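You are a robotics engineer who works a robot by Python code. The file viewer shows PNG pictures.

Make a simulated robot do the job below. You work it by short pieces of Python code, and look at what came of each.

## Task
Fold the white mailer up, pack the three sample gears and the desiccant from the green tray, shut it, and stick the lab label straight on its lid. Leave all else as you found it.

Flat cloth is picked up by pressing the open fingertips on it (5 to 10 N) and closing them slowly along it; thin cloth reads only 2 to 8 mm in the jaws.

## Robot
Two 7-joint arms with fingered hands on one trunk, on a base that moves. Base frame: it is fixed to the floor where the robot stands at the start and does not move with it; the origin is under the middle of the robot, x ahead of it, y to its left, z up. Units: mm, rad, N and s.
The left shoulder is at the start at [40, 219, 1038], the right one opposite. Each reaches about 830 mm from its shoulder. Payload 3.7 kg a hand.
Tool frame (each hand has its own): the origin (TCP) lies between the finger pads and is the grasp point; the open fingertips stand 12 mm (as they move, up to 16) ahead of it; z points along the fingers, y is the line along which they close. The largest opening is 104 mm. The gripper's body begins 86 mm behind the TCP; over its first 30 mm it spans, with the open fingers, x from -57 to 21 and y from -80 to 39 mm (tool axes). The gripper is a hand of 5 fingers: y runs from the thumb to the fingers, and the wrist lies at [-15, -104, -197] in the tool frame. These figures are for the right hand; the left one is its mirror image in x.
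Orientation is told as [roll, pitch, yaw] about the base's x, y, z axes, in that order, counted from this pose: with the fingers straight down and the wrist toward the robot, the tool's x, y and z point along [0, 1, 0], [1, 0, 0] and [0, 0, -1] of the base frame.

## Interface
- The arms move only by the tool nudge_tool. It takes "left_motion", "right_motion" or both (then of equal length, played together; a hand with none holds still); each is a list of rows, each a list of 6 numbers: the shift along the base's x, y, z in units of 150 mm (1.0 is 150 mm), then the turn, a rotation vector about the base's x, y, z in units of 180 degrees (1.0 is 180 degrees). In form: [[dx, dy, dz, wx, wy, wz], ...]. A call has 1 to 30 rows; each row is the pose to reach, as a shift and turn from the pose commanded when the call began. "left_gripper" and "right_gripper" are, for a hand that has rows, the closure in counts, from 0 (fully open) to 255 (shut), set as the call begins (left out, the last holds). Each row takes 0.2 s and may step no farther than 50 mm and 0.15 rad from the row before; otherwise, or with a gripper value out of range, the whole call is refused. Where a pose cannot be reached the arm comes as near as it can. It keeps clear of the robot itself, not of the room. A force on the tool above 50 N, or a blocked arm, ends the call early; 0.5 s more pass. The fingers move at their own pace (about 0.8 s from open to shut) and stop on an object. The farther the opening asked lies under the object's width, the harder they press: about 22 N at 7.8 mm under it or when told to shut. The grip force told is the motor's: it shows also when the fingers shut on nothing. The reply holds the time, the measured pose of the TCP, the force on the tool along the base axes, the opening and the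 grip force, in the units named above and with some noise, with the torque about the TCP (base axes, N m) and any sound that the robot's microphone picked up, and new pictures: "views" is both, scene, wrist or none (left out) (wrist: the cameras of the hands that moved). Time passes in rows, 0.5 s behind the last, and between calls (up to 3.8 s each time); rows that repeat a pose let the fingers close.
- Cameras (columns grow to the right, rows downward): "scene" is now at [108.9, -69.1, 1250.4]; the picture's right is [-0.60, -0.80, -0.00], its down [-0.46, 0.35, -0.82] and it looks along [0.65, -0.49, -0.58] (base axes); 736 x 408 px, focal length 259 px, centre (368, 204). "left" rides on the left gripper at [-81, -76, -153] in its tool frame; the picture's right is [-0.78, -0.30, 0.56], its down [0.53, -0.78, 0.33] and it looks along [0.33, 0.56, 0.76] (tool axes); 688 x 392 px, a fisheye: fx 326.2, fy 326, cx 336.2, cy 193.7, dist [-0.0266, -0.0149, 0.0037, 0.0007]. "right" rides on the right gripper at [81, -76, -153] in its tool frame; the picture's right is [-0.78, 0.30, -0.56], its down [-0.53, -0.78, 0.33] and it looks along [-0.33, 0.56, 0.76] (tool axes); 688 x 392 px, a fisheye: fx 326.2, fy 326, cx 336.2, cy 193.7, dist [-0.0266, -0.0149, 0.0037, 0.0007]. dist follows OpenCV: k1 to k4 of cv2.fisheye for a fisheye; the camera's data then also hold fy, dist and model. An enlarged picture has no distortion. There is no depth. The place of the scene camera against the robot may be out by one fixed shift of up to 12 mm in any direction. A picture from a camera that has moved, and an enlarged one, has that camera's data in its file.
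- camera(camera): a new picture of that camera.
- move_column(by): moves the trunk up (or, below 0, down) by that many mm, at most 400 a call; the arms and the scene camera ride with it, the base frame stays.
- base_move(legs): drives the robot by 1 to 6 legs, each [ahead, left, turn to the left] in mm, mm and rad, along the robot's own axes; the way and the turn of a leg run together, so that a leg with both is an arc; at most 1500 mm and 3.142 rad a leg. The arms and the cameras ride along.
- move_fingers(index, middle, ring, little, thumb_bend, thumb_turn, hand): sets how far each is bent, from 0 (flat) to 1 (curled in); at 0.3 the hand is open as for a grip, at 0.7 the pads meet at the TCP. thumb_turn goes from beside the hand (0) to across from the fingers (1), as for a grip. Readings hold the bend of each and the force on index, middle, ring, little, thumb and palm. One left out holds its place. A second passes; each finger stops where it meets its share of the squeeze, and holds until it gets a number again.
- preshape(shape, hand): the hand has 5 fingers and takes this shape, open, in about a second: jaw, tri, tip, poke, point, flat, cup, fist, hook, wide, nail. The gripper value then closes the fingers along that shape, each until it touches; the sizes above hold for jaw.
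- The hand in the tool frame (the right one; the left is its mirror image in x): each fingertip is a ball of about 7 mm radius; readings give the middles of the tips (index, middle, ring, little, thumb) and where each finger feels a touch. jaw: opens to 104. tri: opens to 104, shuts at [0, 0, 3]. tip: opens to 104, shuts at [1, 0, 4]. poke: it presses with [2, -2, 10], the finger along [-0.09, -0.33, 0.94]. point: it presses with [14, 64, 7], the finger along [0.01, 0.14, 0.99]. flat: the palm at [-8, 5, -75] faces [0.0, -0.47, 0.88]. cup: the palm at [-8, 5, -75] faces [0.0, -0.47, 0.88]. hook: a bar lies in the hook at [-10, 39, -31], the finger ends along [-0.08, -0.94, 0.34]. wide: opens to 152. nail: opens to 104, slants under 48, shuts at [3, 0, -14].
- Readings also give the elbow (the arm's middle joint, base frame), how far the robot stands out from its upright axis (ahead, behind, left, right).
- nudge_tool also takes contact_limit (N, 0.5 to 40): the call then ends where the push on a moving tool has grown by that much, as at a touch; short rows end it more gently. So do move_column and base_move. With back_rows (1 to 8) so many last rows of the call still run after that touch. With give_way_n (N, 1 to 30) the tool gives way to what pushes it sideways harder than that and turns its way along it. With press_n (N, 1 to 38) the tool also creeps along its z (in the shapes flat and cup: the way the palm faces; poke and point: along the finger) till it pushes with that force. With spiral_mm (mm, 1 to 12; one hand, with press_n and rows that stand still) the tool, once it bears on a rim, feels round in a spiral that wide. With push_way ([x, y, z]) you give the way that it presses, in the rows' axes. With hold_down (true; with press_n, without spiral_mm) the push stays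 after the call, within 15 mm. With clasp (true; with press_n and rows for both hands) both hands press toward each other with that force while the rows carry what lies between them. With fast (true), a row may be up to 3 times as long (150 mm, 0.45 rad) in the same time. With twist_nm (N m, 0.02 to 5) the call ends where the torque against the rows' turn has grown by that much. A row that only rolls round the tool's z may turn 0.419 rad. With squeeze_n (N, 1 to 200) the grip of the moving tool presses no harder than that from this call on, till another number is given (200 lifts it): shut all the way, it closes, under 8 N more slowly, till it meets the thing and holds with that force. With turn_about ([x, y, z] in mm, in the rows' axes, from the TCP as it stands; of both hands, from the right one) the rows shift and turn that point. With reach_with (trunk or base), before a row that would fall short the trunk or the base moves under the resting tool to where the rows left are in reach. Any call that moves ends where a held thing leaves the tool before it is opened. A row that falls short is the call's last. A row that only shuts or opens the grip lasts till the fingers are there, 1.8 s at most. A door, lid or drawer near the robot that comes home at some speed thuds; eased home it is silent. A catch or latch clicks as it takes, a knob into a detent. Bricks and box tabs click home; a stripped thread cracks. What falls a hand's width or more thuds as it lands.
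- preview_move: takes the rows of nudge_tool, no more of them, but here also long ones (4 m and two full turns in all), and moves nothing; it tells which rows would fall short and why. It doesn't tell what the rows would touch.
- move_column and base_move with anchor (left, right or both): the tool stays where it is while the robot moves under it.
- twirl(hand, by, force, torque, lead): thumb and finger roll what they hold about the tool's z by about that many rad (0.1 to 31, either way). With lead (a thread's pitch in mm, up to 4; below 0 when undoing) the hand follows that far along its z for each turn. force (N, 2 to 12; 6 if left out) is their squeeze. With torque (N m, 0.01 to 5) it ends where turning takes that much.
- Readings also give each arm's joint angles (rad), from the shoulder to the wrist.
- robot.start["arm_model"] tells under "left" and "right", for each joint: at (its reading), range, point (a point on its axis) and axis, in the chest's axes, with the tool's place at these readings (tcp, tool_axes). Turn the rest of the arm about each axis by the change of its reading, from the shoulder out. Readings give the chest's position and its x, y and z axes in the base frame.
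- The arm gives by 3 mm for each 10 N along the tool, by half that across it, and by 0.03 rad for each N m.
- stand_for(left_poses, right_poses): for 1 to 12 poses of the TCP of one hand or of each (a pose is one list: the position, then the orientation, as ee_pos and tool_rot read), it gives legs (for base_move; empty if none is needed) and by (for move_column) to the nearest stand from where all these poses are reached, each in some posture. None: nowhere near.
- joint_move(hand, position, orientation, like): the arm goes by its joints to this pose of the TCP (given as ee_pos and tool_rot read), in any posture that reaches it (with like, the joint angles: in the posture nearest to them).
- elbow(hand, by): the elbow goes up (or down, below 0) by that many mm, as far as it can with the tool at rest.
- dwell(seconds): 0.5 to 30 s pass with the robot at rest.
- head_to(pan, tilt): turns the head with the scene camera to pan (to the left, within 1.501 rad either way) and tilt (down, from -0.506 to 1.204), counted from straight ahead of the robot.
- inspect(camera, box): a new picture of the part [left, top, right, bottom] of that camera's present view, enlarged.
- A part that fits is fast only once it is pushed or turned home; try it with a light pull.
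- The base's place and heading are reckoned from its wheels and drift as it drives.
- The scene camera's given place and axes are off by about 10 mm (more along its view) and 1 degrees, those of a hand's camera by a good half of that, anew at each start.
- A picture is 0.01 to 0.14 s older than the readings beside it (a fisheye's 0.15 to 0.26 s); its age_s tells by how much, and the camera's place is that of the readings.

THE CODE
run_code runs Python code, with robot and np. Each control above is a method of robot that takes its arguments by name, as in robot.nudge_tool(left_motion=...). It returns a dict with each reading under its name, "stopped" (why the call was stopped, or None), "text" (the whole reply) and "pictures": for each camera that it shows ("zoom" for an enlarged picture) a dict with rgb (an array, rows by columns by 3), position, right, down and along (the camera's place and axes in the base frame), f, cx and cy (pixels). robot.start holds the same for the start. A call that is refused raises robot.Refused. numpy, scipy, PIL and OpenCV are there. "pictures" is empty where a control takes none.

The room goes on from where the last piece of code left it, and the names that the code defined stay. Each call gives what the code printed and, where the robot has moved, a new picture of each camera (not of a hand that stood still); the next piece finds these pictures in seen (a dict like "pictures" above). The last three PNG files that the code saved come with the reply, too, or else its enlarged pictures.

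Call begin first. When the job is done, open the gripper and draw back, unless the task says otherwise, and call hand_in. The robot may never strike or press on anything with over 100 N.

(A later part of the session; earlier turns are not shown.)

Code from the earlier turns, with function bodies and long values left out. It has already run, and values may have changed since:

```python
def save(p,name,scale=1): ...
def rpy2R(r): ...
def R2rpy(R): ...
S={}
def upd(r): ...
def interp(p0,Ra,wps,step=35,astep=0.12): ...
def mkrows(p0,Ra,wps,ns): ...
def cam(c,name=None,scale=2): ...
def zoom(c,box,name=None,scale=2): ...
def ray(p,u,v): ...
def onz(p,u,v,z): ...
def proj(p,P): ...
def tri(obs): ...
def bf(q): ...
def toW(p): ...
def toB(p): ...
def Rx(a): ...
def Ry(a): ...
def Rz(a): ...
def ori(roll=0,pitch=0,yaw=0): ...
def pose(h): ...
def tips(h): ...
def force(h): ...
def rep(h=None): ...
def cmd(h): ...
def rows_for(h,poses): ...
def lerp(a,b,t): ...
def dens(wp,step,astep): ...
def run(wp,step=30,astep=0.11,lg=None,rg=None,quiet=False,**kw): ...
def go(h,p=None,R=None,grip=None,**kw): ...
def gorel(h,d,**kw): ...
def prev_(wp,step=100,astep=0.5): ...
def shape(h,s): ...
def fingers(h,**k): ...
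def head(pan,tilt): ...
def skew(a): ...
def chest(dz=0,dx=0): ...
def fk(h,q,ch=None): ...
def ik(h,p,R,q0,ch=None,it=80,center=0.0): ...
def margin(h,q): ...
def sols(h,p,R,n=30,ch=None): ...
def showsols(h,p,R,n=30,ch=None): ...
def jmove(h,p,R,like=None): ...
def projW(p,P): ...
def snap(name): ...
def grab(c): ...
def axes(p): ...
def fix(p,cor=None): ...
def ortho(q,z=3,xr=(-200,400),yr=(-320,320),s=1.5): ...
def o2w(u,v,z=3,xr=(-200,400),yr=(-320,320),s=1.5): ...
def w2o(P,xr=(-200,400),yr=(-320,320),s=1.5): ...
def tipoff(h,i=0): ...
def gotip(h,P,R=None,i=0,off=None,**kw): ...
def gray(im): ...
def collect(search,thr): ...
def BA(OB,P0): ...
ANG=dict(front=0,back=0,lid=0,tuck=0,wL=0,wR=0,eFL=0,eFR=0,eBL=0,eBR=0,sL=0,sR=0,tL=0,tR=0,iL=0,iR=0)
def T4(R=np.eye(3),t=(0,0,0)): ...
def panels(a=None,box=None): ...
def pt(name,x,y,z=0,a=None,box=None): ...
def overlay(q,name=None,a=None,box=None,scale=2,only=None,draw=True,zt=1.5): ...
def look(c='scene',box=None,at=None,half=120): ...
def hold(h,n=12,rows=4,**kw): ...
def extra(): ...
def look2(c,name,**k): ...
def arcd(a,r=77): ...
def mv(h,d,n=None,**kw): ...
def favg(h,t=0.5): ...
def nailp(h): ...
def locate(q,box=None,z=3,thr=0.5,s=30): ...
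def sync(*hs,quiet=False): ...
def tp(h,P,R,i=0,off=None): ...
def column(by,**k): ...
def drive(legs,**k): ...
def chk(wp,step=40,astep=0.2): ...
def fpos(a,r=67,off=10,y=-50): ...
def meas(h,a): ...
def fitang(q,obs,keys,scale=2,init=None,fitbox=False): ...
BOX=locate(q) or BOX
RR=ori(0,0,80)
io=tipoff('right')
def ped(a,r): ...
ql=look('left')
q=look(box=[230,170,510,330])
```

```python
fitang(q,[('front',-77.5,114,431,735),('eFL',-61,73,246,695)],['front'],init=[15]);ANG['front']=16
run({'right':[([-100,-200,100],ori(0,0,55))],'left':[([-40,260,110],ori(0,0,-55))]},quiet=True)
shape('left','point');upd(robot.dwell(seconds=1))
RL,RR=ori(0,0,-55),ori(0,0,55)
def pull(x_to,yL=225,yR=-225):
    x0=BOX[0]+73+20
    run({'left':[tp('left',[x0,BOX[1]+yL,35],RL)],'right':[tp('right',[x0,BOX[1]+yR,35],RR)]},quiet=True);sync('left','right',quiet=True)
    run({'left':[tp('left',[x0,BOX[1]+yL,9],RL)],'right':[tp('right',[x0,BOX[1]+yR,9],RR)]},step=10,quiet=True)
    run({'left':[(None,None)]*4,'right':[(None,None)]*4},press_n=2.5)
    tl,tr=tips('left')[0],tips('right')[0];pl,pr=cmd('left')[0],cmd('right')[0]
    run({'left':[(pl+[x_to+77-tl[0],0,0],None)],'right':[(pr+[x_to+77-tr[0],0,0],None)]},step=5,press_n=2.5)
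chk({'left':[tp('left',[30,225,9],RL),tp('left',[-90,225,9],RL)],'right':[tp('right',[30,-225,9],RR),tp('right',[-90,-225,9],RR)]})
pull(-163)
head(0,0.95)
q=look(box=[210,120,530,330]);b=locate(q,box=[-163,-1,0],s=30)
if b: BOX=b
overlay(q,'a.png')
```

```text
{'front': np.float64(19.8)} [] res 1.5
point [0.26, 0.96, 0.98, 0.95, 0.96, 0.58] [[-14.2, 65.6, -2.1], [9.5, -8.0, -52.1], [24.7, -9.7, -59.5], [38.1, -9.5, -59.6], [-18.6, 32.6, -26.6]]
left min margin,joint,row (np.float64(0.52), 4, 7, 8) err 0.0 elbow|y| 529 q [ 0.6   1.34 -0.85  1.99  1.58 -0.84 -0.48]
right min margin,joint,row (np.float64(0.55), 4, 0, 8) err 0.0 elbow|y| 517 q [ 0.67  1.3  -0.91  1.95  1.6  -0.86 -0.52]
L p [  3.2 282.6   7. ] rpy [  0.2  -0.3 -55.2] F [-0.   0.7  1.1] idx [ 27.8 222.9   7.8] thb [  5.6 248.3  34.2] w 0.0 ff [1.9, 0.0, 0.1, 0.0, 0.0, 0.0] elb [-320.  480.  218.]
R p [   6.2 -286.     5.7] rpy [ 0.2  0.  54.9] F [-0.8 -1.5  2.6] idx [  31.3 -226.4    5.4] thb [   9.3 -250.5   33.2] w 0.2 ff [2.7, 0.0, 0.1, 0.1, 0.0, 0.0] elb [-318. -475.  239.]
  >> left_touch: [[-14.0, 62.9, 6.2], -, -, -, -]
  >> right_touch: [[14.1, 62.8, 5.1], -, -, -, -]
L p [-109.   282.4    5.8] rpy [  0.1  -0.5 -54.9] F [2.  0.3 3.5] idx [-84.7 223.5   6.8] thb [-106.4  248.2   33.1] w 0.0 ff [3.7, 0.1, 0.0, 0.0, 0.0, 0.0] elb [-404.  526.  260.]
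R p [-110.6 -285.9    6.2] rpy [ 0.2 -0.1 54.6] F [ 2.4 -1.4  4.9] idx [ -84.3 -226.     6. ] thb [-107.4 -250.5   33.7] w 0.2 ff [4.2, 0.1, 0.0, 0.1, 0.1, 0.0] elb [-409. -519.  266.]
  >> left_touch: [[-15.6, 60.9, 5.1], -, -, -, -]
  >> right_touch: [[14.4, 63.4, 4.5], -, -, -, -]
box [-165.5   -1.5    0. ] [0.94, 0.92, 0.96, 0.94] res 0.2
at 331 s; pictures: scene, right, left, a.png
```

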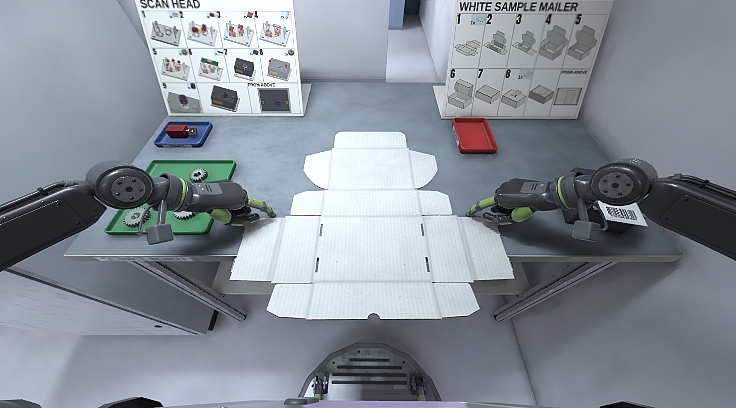

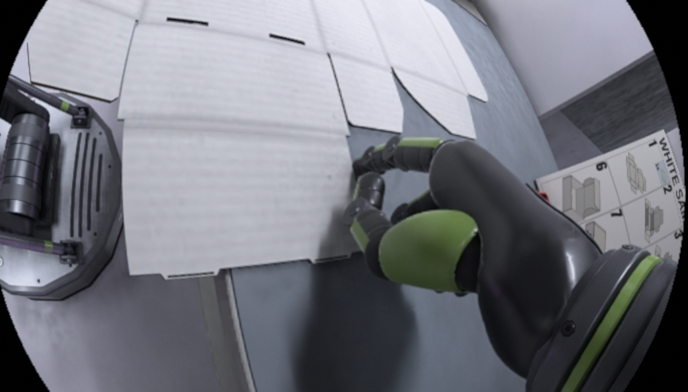

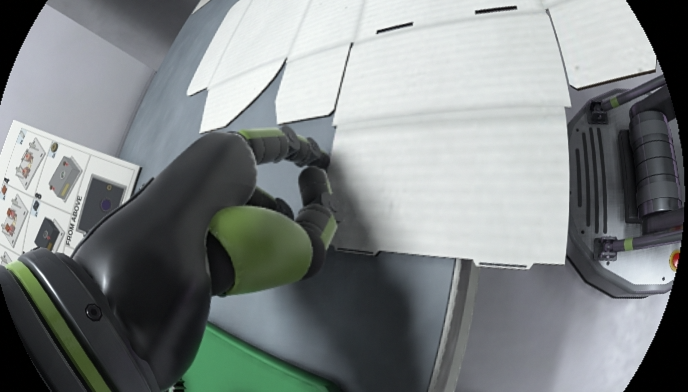

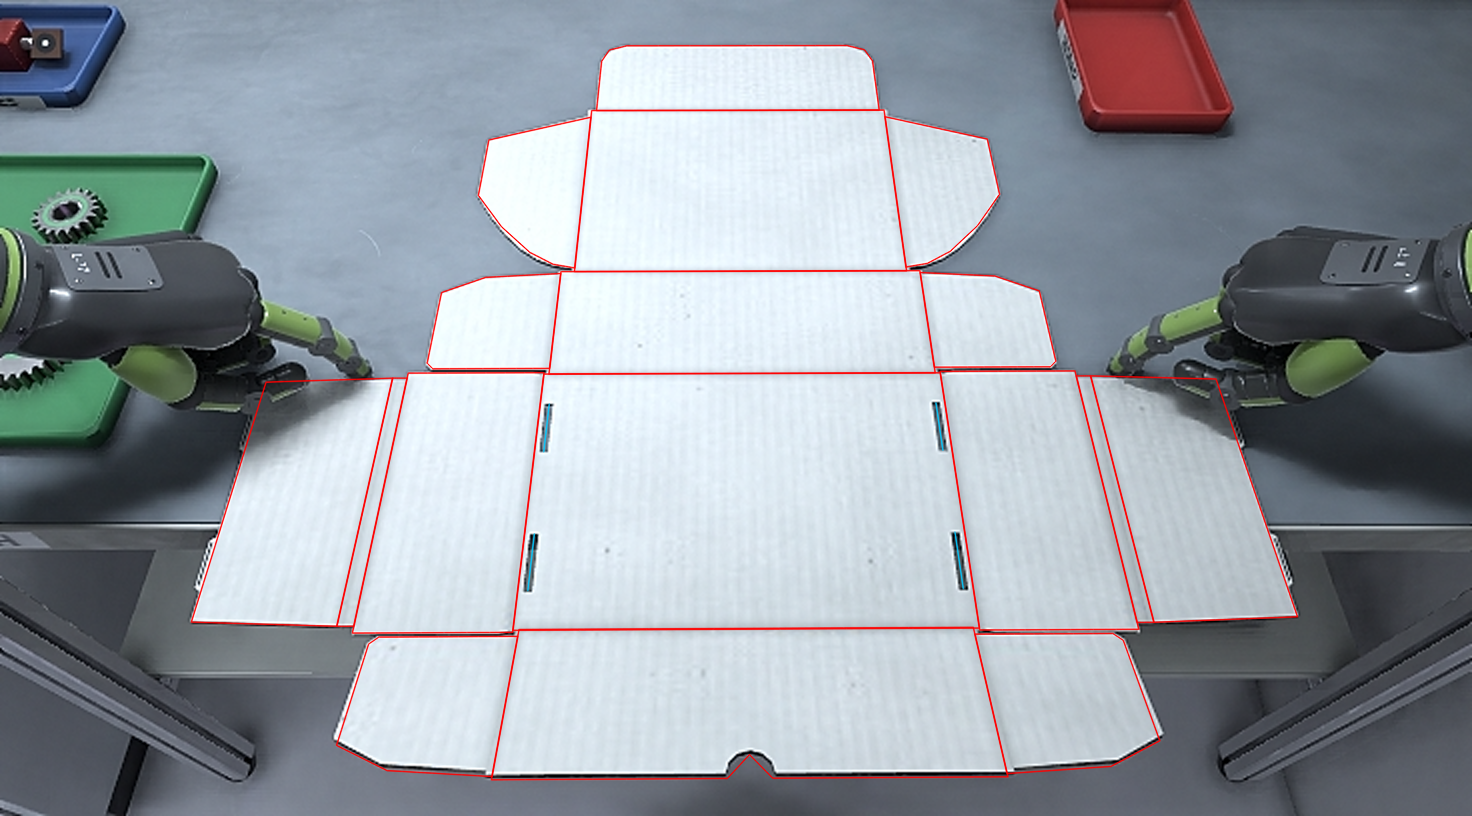

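```python
run({'left':[(cmd('left')[0]+[6,0,12],None),([-20,330,110],ori(0,-10,-75))],'right':[(cmd('right')[0]+[6,0,12],None),([-150,-180,90],ori(0,0,80))]},quiet=True)
shape('left','flat');upd(robot.dwell(seconds=1));print(S['left_fingertips'])
RL=ori(0,-20,-80);RR=ori(0,0,90);lo=tipoff('left');io=tipoff('right')
wp={'left':[tp('left',[58,225,80],RL),tp('left',[58,225,45],RL)],'right':[tp('right',[-233,20,60],RR),tp('right',[-233,20,20],RR)]}
chk(wp);chk({'right':[tp('right',[-233,20,60],RR),tp('right',[-231,20,-12],RR)]})
run(wp);sync('left','right')
print(tips('left'))
q=look(box=[150,90,510,330]);overlay(q,'a.png',draw=False)
```

```text
flat [0.04, 0.06, 0.08, 0.15, 0.33, 0.19] [[-10.5, 93.3, -21.1], [10.2, 98.2, -12.2], [31.8, 89.0, -15.8], [55.6, 67.1, -27.2], [-42.4, 56.5, -47.0]]
[[-12.2, 96.1, -25.1], [9.9, 106.5, -18.7], [33.1, 97.2, -23.6], [55.2, 74.4, -36.2], [-39.8, 55.5, -46.7]]
left min margin,joint,row (np.float64(0.43), 6, 4, 5) err 0.0 elbow|y| 479 q [ 1.02  0.58 -0.59  0.49  1.79 -1.57 -1.72]
right min margin,joint,row (np.float64(0.24), 4, 3, 5) err 0.0 elbow|y| 487 q [ 0.99  0.79 -1.3   2.23  1.31 -1.06 -0.25]
right min margin,joint,row (np.float64(0.24), 4, 3, 6) err 0.0 elbow|y| 487 q [ 0.91  0.78 -1.31  2.18  1.25 -1.02 -0.31]
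L p [ 56.9 307.5 -12.7] rpy [ -0.2 -19.5 -79.7] F [-0.1  0.8  0.3] idx [ 59.6 224.4  43. ] thb [ 24.4 264.3  49.9] w 96.0 ff [0.0, 0.0, 0.1, 0.1, 0.0, 0.0] elb [-240.  394.  197.]
R p [-217.9  -44.4   18.5] rpy [-0.1  0.3 90.3] F [ 0.2 -0.4 -0.2] idx [-232.6   19.    18.2] thb [-236.1  -13.6   45.7] w 0.0 ff [0.0, 0.0, 0.1, 0.0, 0.0, 0.1] elb [-282. -430.  196.]
L p [ 54.6 308.2 -12. ] rpy [  0.2 -20.2 -80.3] F [ 1.2 -0.5 -0.5] idx [ 56.1 225.7  44.7] thb [ 21.2 266.   50.9] w 96.0 ff [0.0, 0.1, 0.0, 0.1, 0.0, 0.1] elb [-237.  395.  196.]
R p [-218.8  -42.6   20.4] rpy [ 0.   0.1 90.4] F [ 1.1 -0.1  0.5] idx [-233.6   20.8   20.3] thb [-237.   -11.8   47.7] w 0.0 ff [0.0, 0.1, 0.0, 0.0, 0.0, 0.0] elb [-281. -429.  196.]
[[ 56.149 225.742  44.73 ]
 [ 79.969 217.697  42.403]
 [101.059 231.903  43.872]
 [118.453 261.028  47.896]
 [ 21.194 265.957  50.858]]
at 340 s; pictures: scene, right, left, a.png
```

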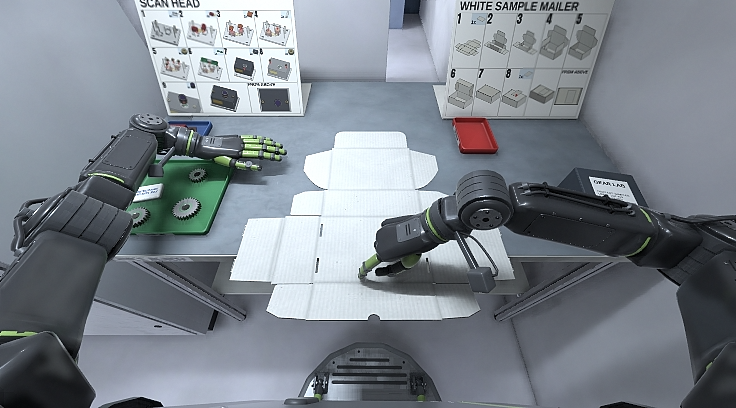

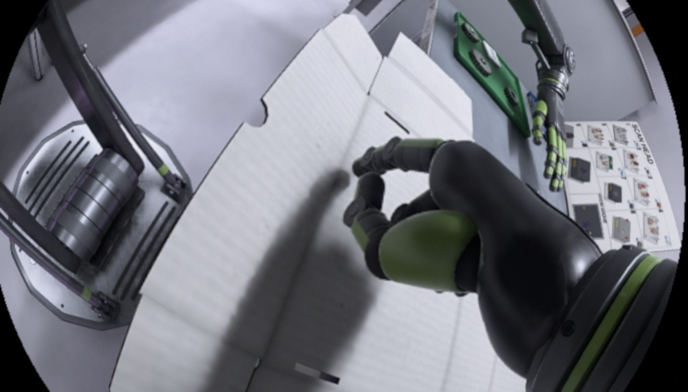

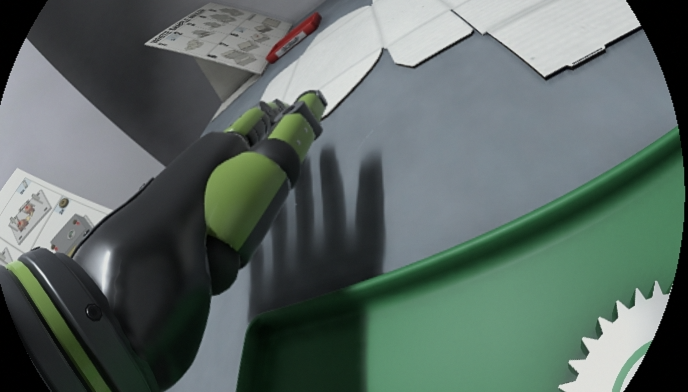

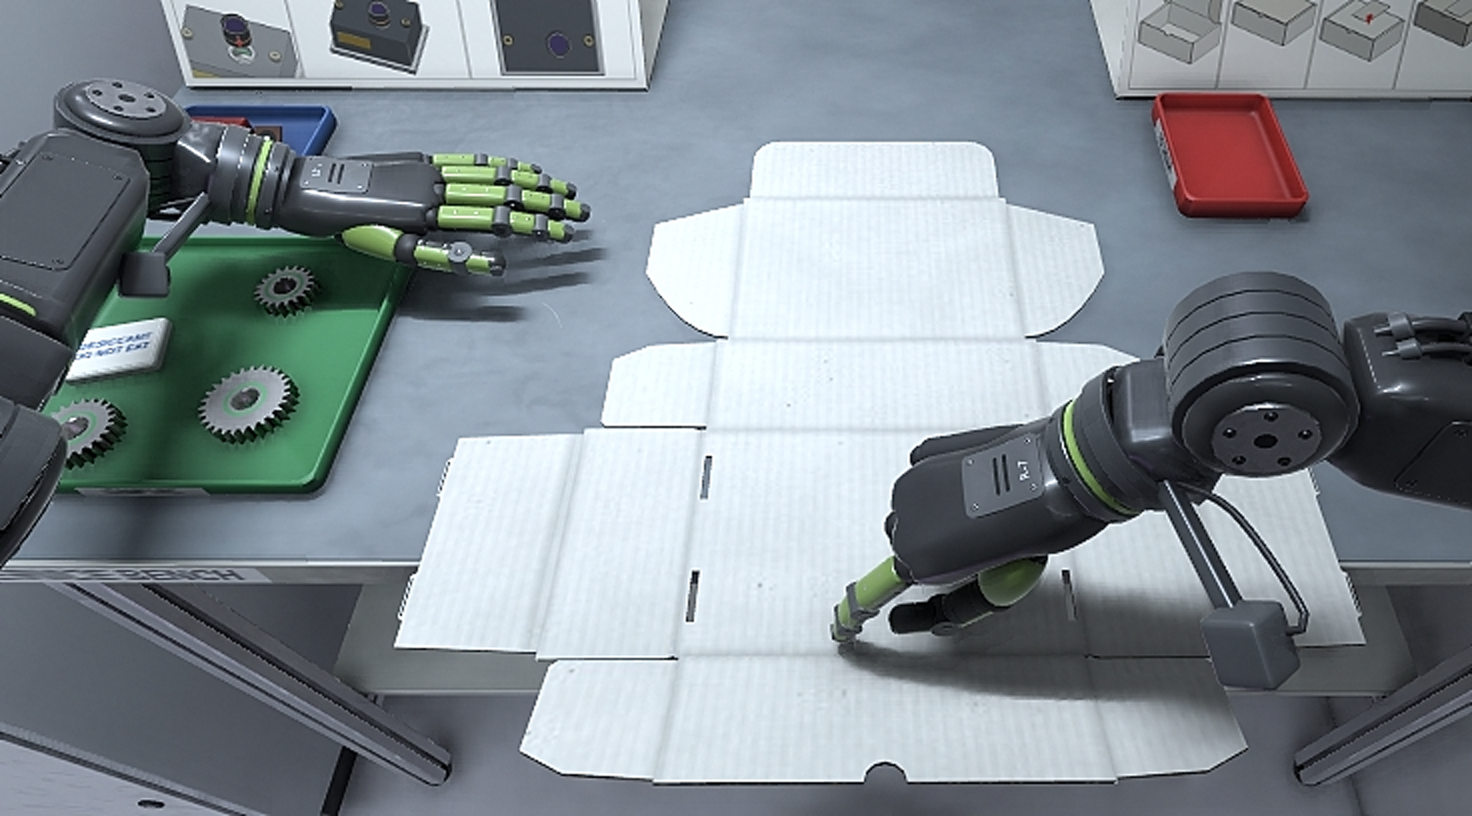

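```python
def see(t): t=np.radians(t);return np.array([-187-46.5*np.cos(t)-10*np.sin(t),20,-46.5*np.sin(t)+10*np.cos(t)])
for t in(0,7,14,20):
    gotip('right',see(t),RR,off=io,step=2,quiet=True);print(t,favg('right').round(1),S['right_finger forces'],tips('right')[0].round(0))
q=look(box=[150,90,510,330]);overlay(q,'a.png',draw=False)
ql=look('left');overlay(ql,'b.png',draw=False)
```

```text
0 [-0.5 -0.7 -0.3] [0.0, 0.1, 0.0, 0.1, 0.1, 0.0] [-234.   20.   11.]
7 [ 1.2 -0.2  1.1] [1.7, 0.0, 0.0, 0.0, 0.0, 0.1] [-236.   20.    7.]
14 [1.  0.4 2.2] [1.8, 0.0, 0.1, 0.0, 0.0, 0.2] [-235.   20.   -0.]
20 [0.7 0.8 0.8] [1.6, 0.0, 0.0, 0.0, 0.0, 0.0] [-235.   17.   -4.]
at 346 s; pictures: scene, right, a.png, b.png
```

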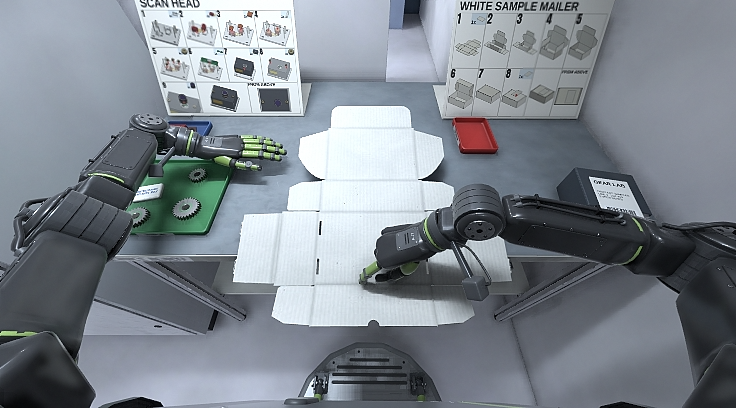

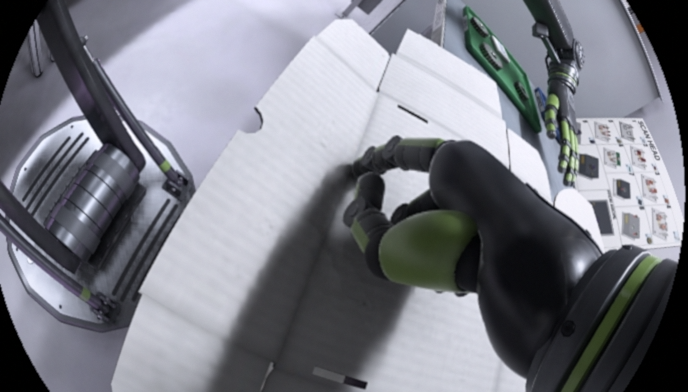

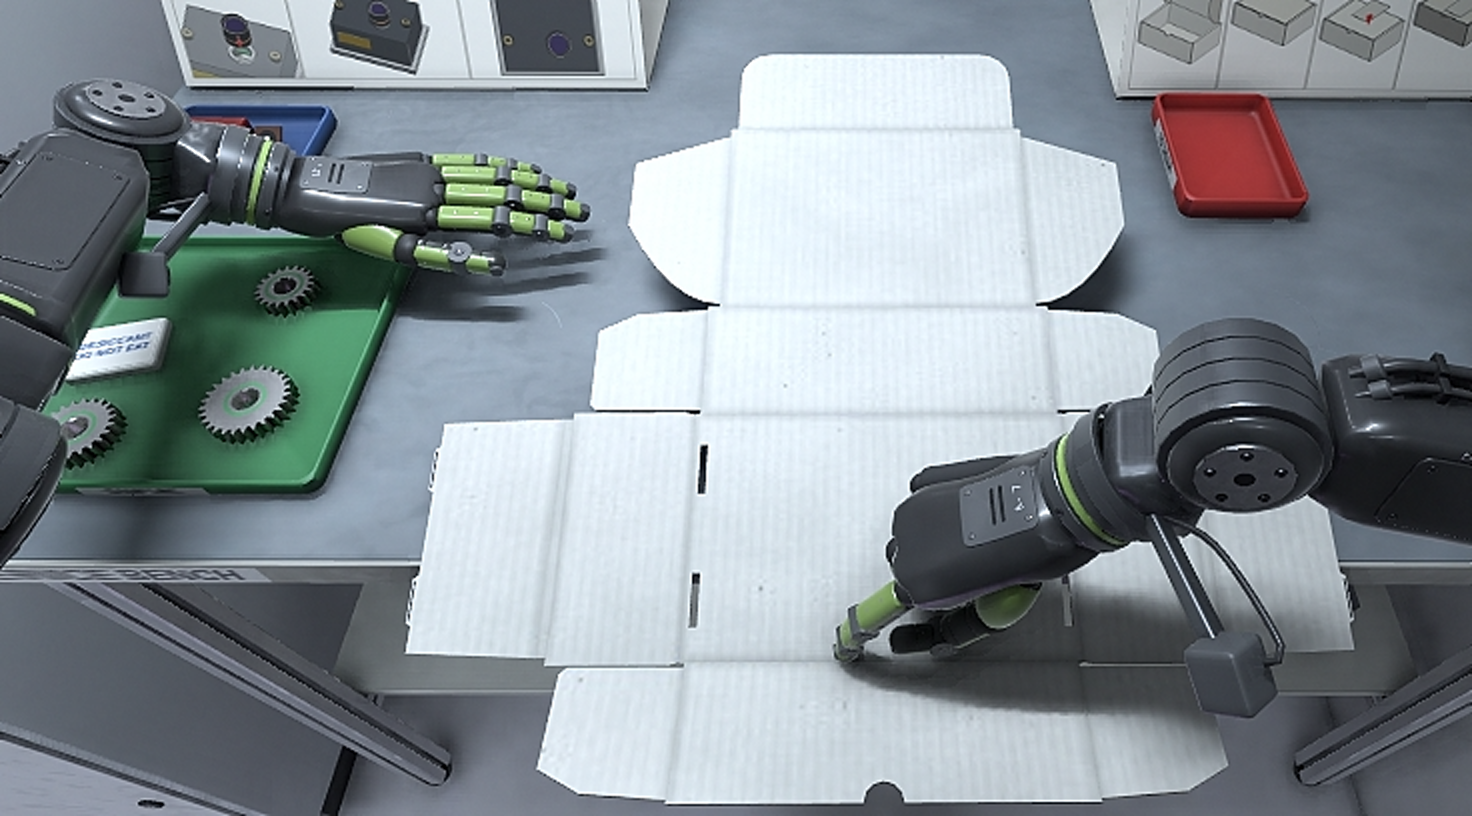

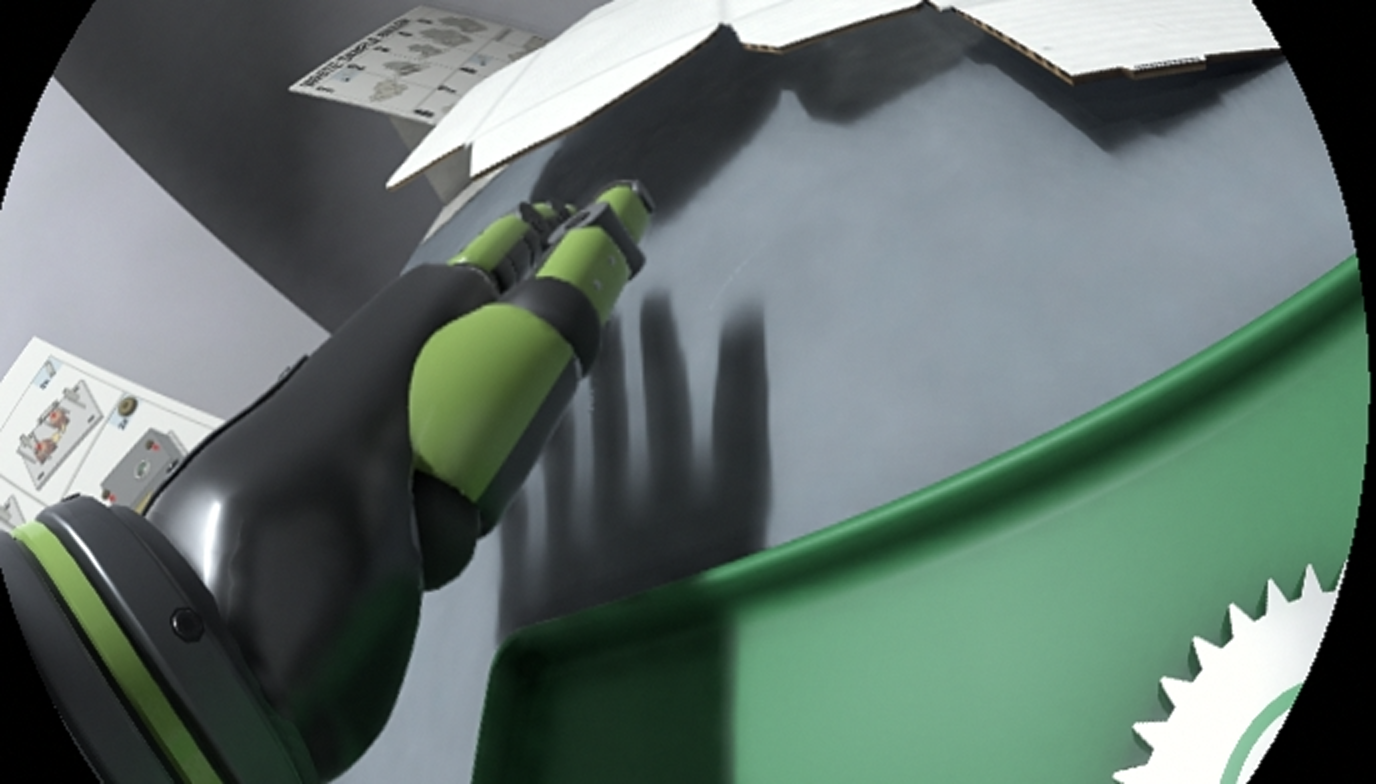

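```python
def tri2(obs,s=2): return tri([(q_,(u+.5)/s-.5,(v+.5)/s-.5) for q_,u,v in obs])
print(tri2([(q,637,163),(ql,472,173)]),tri2([(q,445,424),(ql,1072,78)]),tri2([(q,719,305),(ql,724,24)]))
```

```text
(array([ 98.417, 173.428,  73.124]), [0.8694152073658516, 0.8694152073658544]) (array([-97.853, 277.121,  25.674]), [1.3593107949250227, 1.3593107949249807]) (array([-14.159, 106.717,  44.822]), [0.87290702799622, 0.8729070279961756])
at 346 s; pictures: none, as the robot has not moved
```

```python
RL=ori(0,-20,-85);lo=tipoff('left')
run({'left':[tp('left',[68,215,41],RL),tp('left',[68,141,41],RL)]},step=10,contact_limit=3)
ql=look('left');overlay(ql,'b.png',draw=False)
print(tips('left').round(0))
gotip('left',[68,141,50],RL,step=3)
run({'right':[tp('right',[-234,20,6],RR,off=io),tp('right',[-234,20,22],RR,off=io)]},step=3)
q=look(box=[150,90,510,330]);overlay(q,'a.png',draw=False)
```

```text
!! off left 79.9 0.044
L p [ 62.  302.6 -12.6] rpy [  0.2 -20.5 -82.6] F [0.3 0.2 0. ] idx [ 60.3 220.4  44.5] thb [ 27.  262.   50.4] w 96.0 ff [0.1, 0.0, 0.1, 0.0, 0.0, 0.0] elb [-201.  346.  226.]
  >> left hand out of reach, approached as far as the arm can: row 2 (row 2: the arm is stretched; short by 4.0 mm and 0.017 rad)
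  >> right_touch: [[11.7, 62.8, 5.6], -, -, -, -]
[[ 60. 220.  44.]
 [ 84. 211.  42.]
 [105. 225.  44.]
 [124. 253.  47.]
 [ 27. 262.  50.]]
L p [ 74.2 222.4  -8.6] rpy [  0.2 -19.9 -85.1] F [-0.1  0.3 -0.1] idx [ 69.  138.9  47.9] thb [ 37.5 182.7  54.1] w 0.0 ff [0.1, 0.1, 0.0, 0.1, 0.0, 0.0] elb [-215.  357.  191.]
R p [-221.2  -43.    23.4] rpy [ 0.   0.1 90.3] F [ 1.9 -0.8  0.5] idx [-235.4   19.5   23.3] thb [-239.4  -12.3   50.8] w 96.1 ff [0.0, 0.0, 0.0, 0.0, 0.0, 0.0] elb [-280. -432.  200.]
at 355 s; pictures: scene, right, left, b.png, a.png
```

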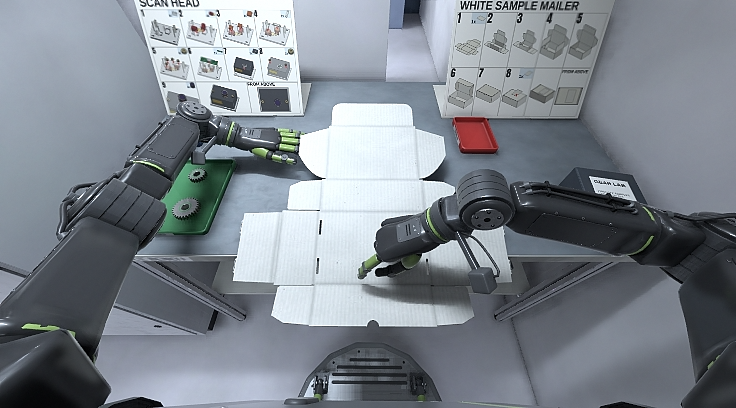

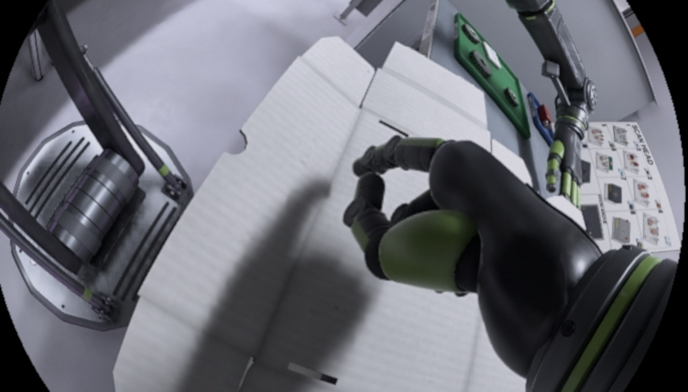

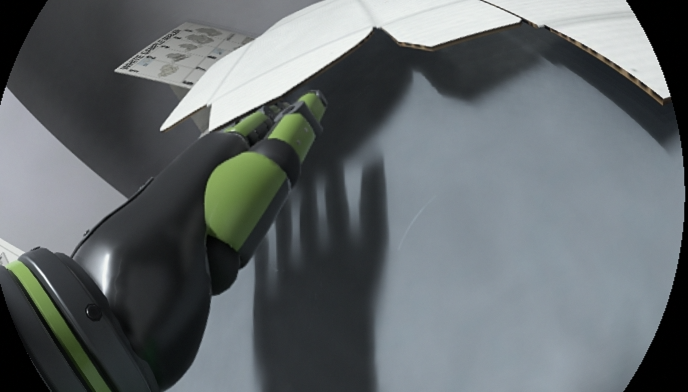

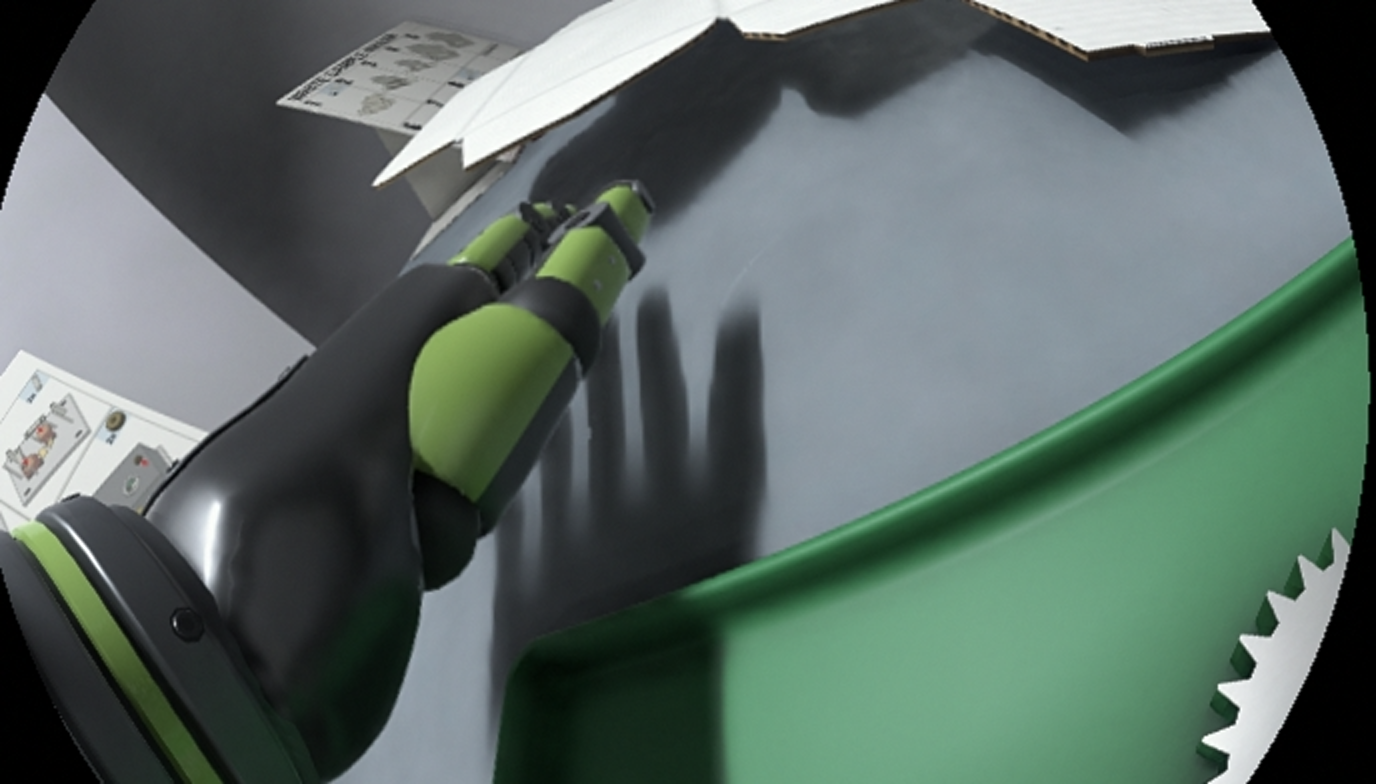

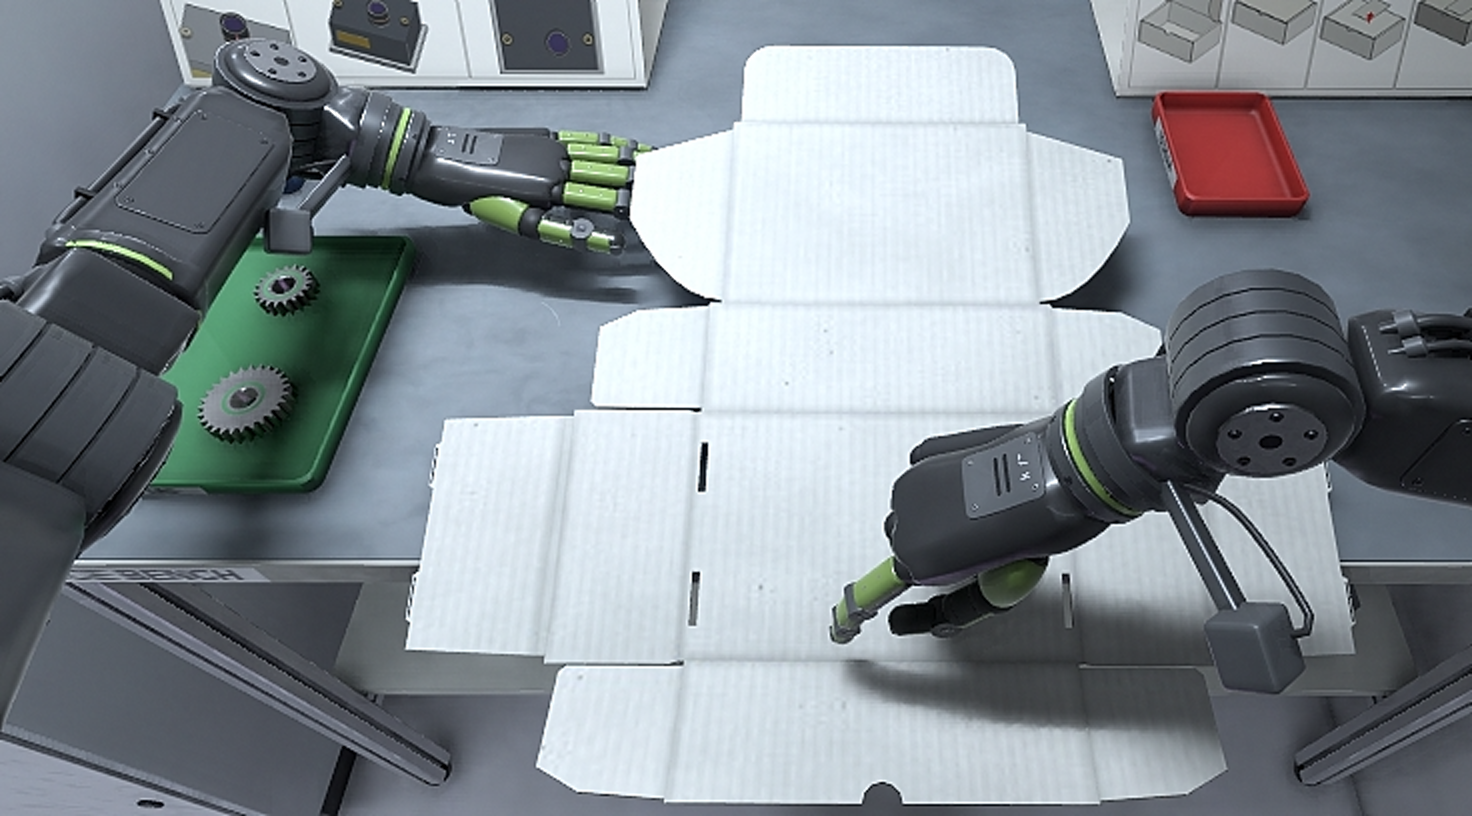

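```python
class Off(Exception): pass
_run=run
def run(wp,strict=True,**kw):
    r=_run(wp,**kw)
    if strict and 'out of reach' in r['text']:
        rep();raise Off('out of reach')
    return r
run({'right':[tp('right',[-215,30,50],RR,off=io),tp('right',[-146,50,50],RR,off=io),tp('right',[-146,50,30],RR,off=io)]},step=15)
gotip('right',[-146,50,11],RR,off=io,step=3)
hold('right',12)
rep('left')
q=look(box=[150,90,510,330]);b=locate(q)
if b: BOX=b
overlay(q,'a.png',a={'back':20,'front':19})
```

```text
R p [-133.5  -13.9   30.7] rpy [ 0.1  0.1 90.3] F [ 0.8 -0.1 -1.1] idx [-147.8   48.6   30.6] thb [-151.7   16.8   58.1] w 96.1 ff [0.0, 0.1, 0.0, 0.1, 0.0, 0.1] elb [-237. -385.  202.]
R p [-130.9  -13.3   14.1] rpy [-0.  -0.4 90.3] F [ 1.  -2.1  4.8] idx [-145.1   49.2   14.5] thb [-149.1   17.2   41.7] w 0.1 ff [5.2, 0.1, 0.1, 0.0, 0.1, 0.0] elb [-243. -382.  196.]
  >> left_touch: [[-14.1, 76.4, -56.3], -, -, -, -]
  >> right_touch: [[12.7, 66.7, 4.9], -, -, -, -]
R p [-131.4  -12.6    9.4] rpy [-0.1 -0.9 90.1] F [ 0.7 -3.4  8.5] idx [-145.4   50.    10.4] thb [-149.5   17.7   37.3] w 96.1 ff [8.0, 0.1, 0.1, 0.0, 0.1, 0.1] elb [-245. -384.  195.]
  >> left_touch: [[-13.6, 75.5, -54.4], -, -, -, -]
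  >> right_touch: [[11.5, 67.4, 4.8], -, -, -, -]
L p [ 74.2 222.1  -8.8] rpy [  0.3 -19.8 -85.1] F [-0.3 -0.4 -1.7] idx [ 70.  139.9  46.3] thb [ 37.5 182.4  53.8] w 95.8 ff [1.6, 0.0, 0.0, 0.1, 0.1, 0.0] elb [-216.  357.  194.]
  >> left_touch: [[-13.6, 75.5, -54.4], -, -, -, -]
  >> right_touch: [[11.5, 67.4, 4.8], -, -, -, -]
box [-165.9   -2.2   -0.6] [0.93, 0.9, 0.95, 0.92] res 1.5
at 361 s; pictures: scene, right, left, a.png
```

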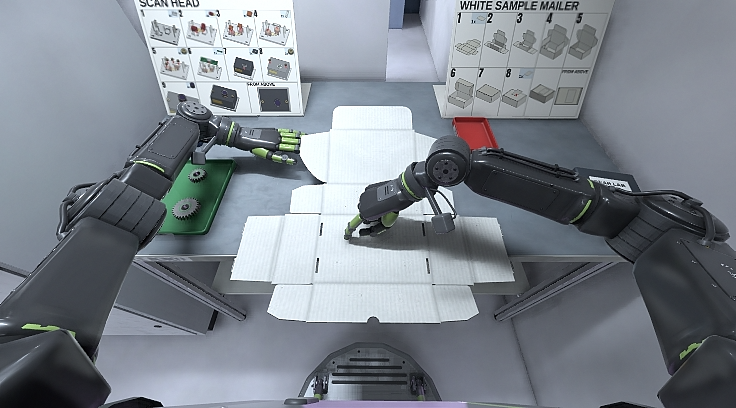

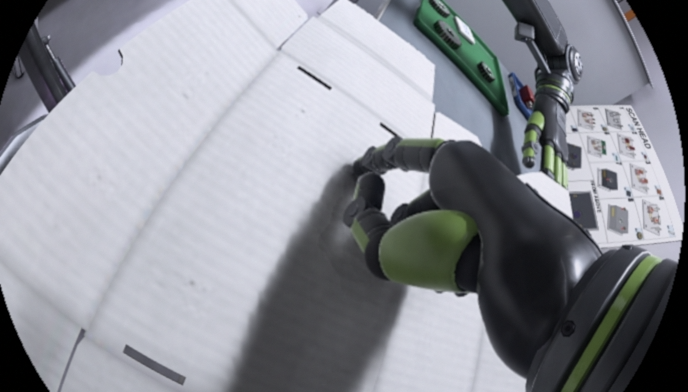

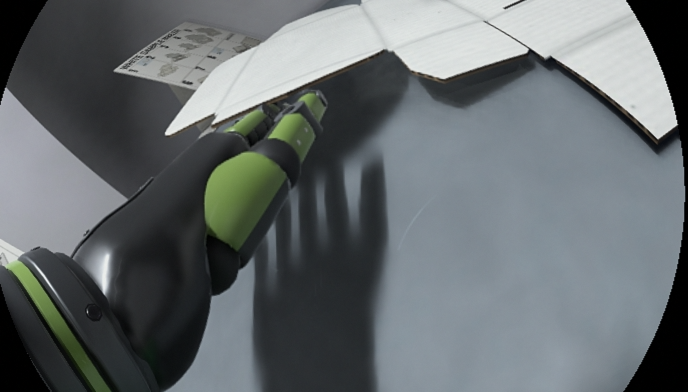

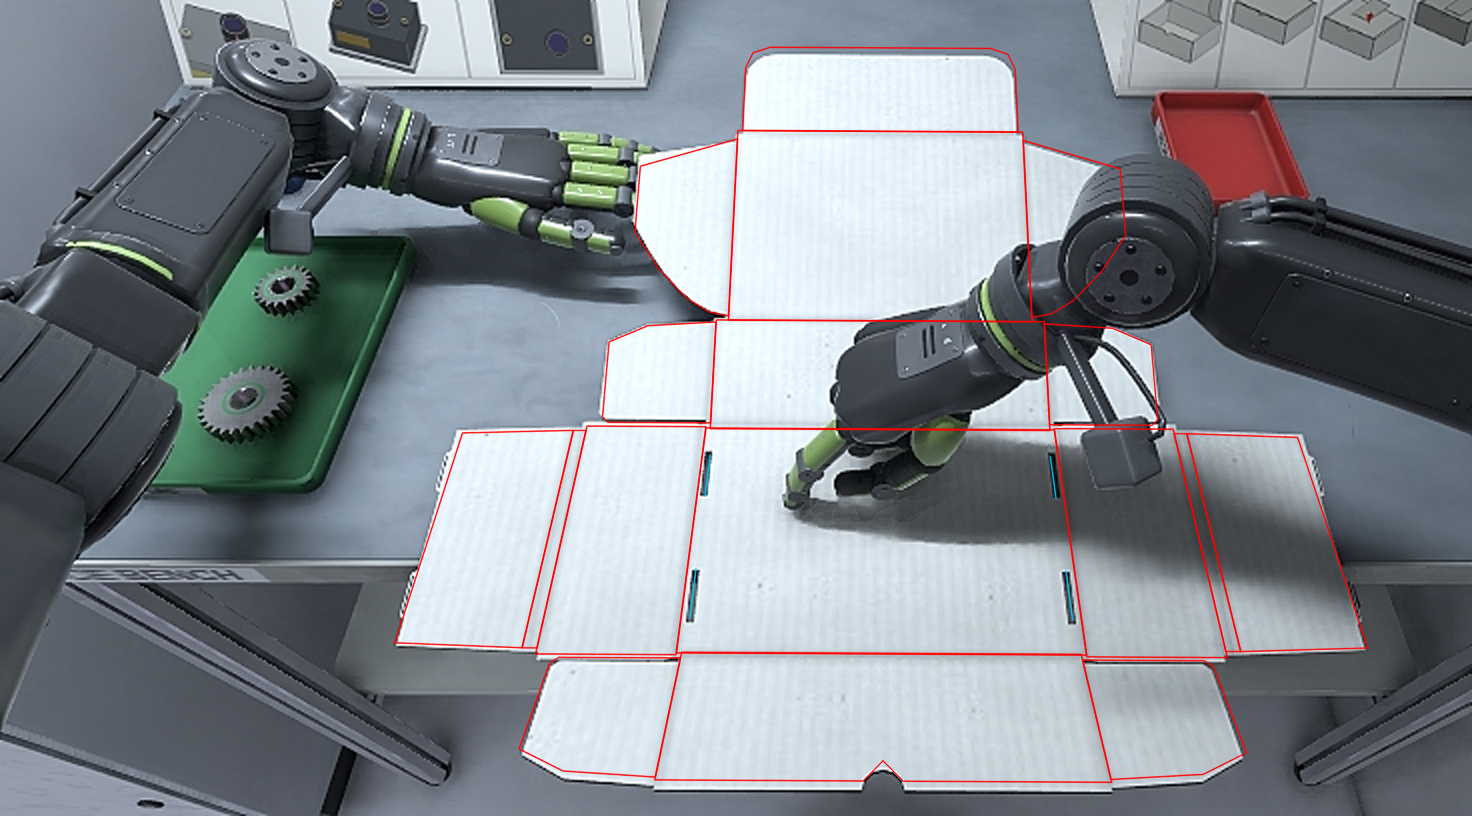

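```python
def bpos(a,r=166,y=141): a=np.radians(a);return np.array([BOX[0]+76.5+r*np.cos(a),y,2+r*np.sin(a)])
RL=ori(0,-17,-88)
chk({'left':[tp('left',bpos(a),RL,off=lo) for a in(25,35,45,55,62)]})
for a in(25,35,45,55,62):
    gotip('left',bpos(a),RL,off=lo,step=8,quiet=True);print(a,favg('left').round(1),S['left_finger forces'],tips('left')[0].round(0),force('right').round(1),S.get('left_touch'))
q=look(box=[150,20,560,330]);b=locate(q)
if b: BOX=b
overlay(q,'a.png',a={'back':62,'front':19})
```

```text
left min margin,joint,row (np.float64(0.47), 6, 0, 5) err 0.0 elbow|y| 442 q [ 0.97  0.81 -0.72  1.29  1.95 -1.47 -1.21]
25 [ 0.1  2.  -2.5] [2.5, 0.1, 0.0, 0.0, 0.0, 0.0] [ 61. 141.  69.] [ 1.2 -4.9 11.4] [[-14.7, 89.1, -41.6], None, None, None, None]
35 [ 0.9 -0.  -2.7] [2.1, 0.1, 0.1, 0.0, 0.1, 0.0] [ 48. 140.  90.] [ 1.4 -4.7 11.6] [[-14.9, 89.6, -40.9], None, None, None, None]
45 [ 0.6  2.1 -1.6] [2.8, 0.1, 0.1, 0.1, 0.0, 0.1] [ 28. 141. 120.] [ 0.9 -3.7 11.5] [[-16.9, 101.3, -32.9], None, None, None, None]
55 [ 1.7 -0.6  0.4] [2.0, 0.1, 0.0, 0.0, 0.0, 0.0] [  6. 143. 135.] [-0.7 -1.7  9.6] [[-16.1, 98.6, -28.6], None, None, None, None]
62 [ 2.1  0.5 -1.2] [2.1, 0.0, 0.0, 0.0, 0.0, 0.0] [-11. 141. 146.] [ 1.3 -2.8 11. ] [[-15.4, 103.5, -23.1], None, None, None, None]
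box [-166.1   -1.5   -0.5] [0.9, 0.9, 0.95, 0.93] res 1.0
at 370 s; pictures: scene, right, left, a.png
```

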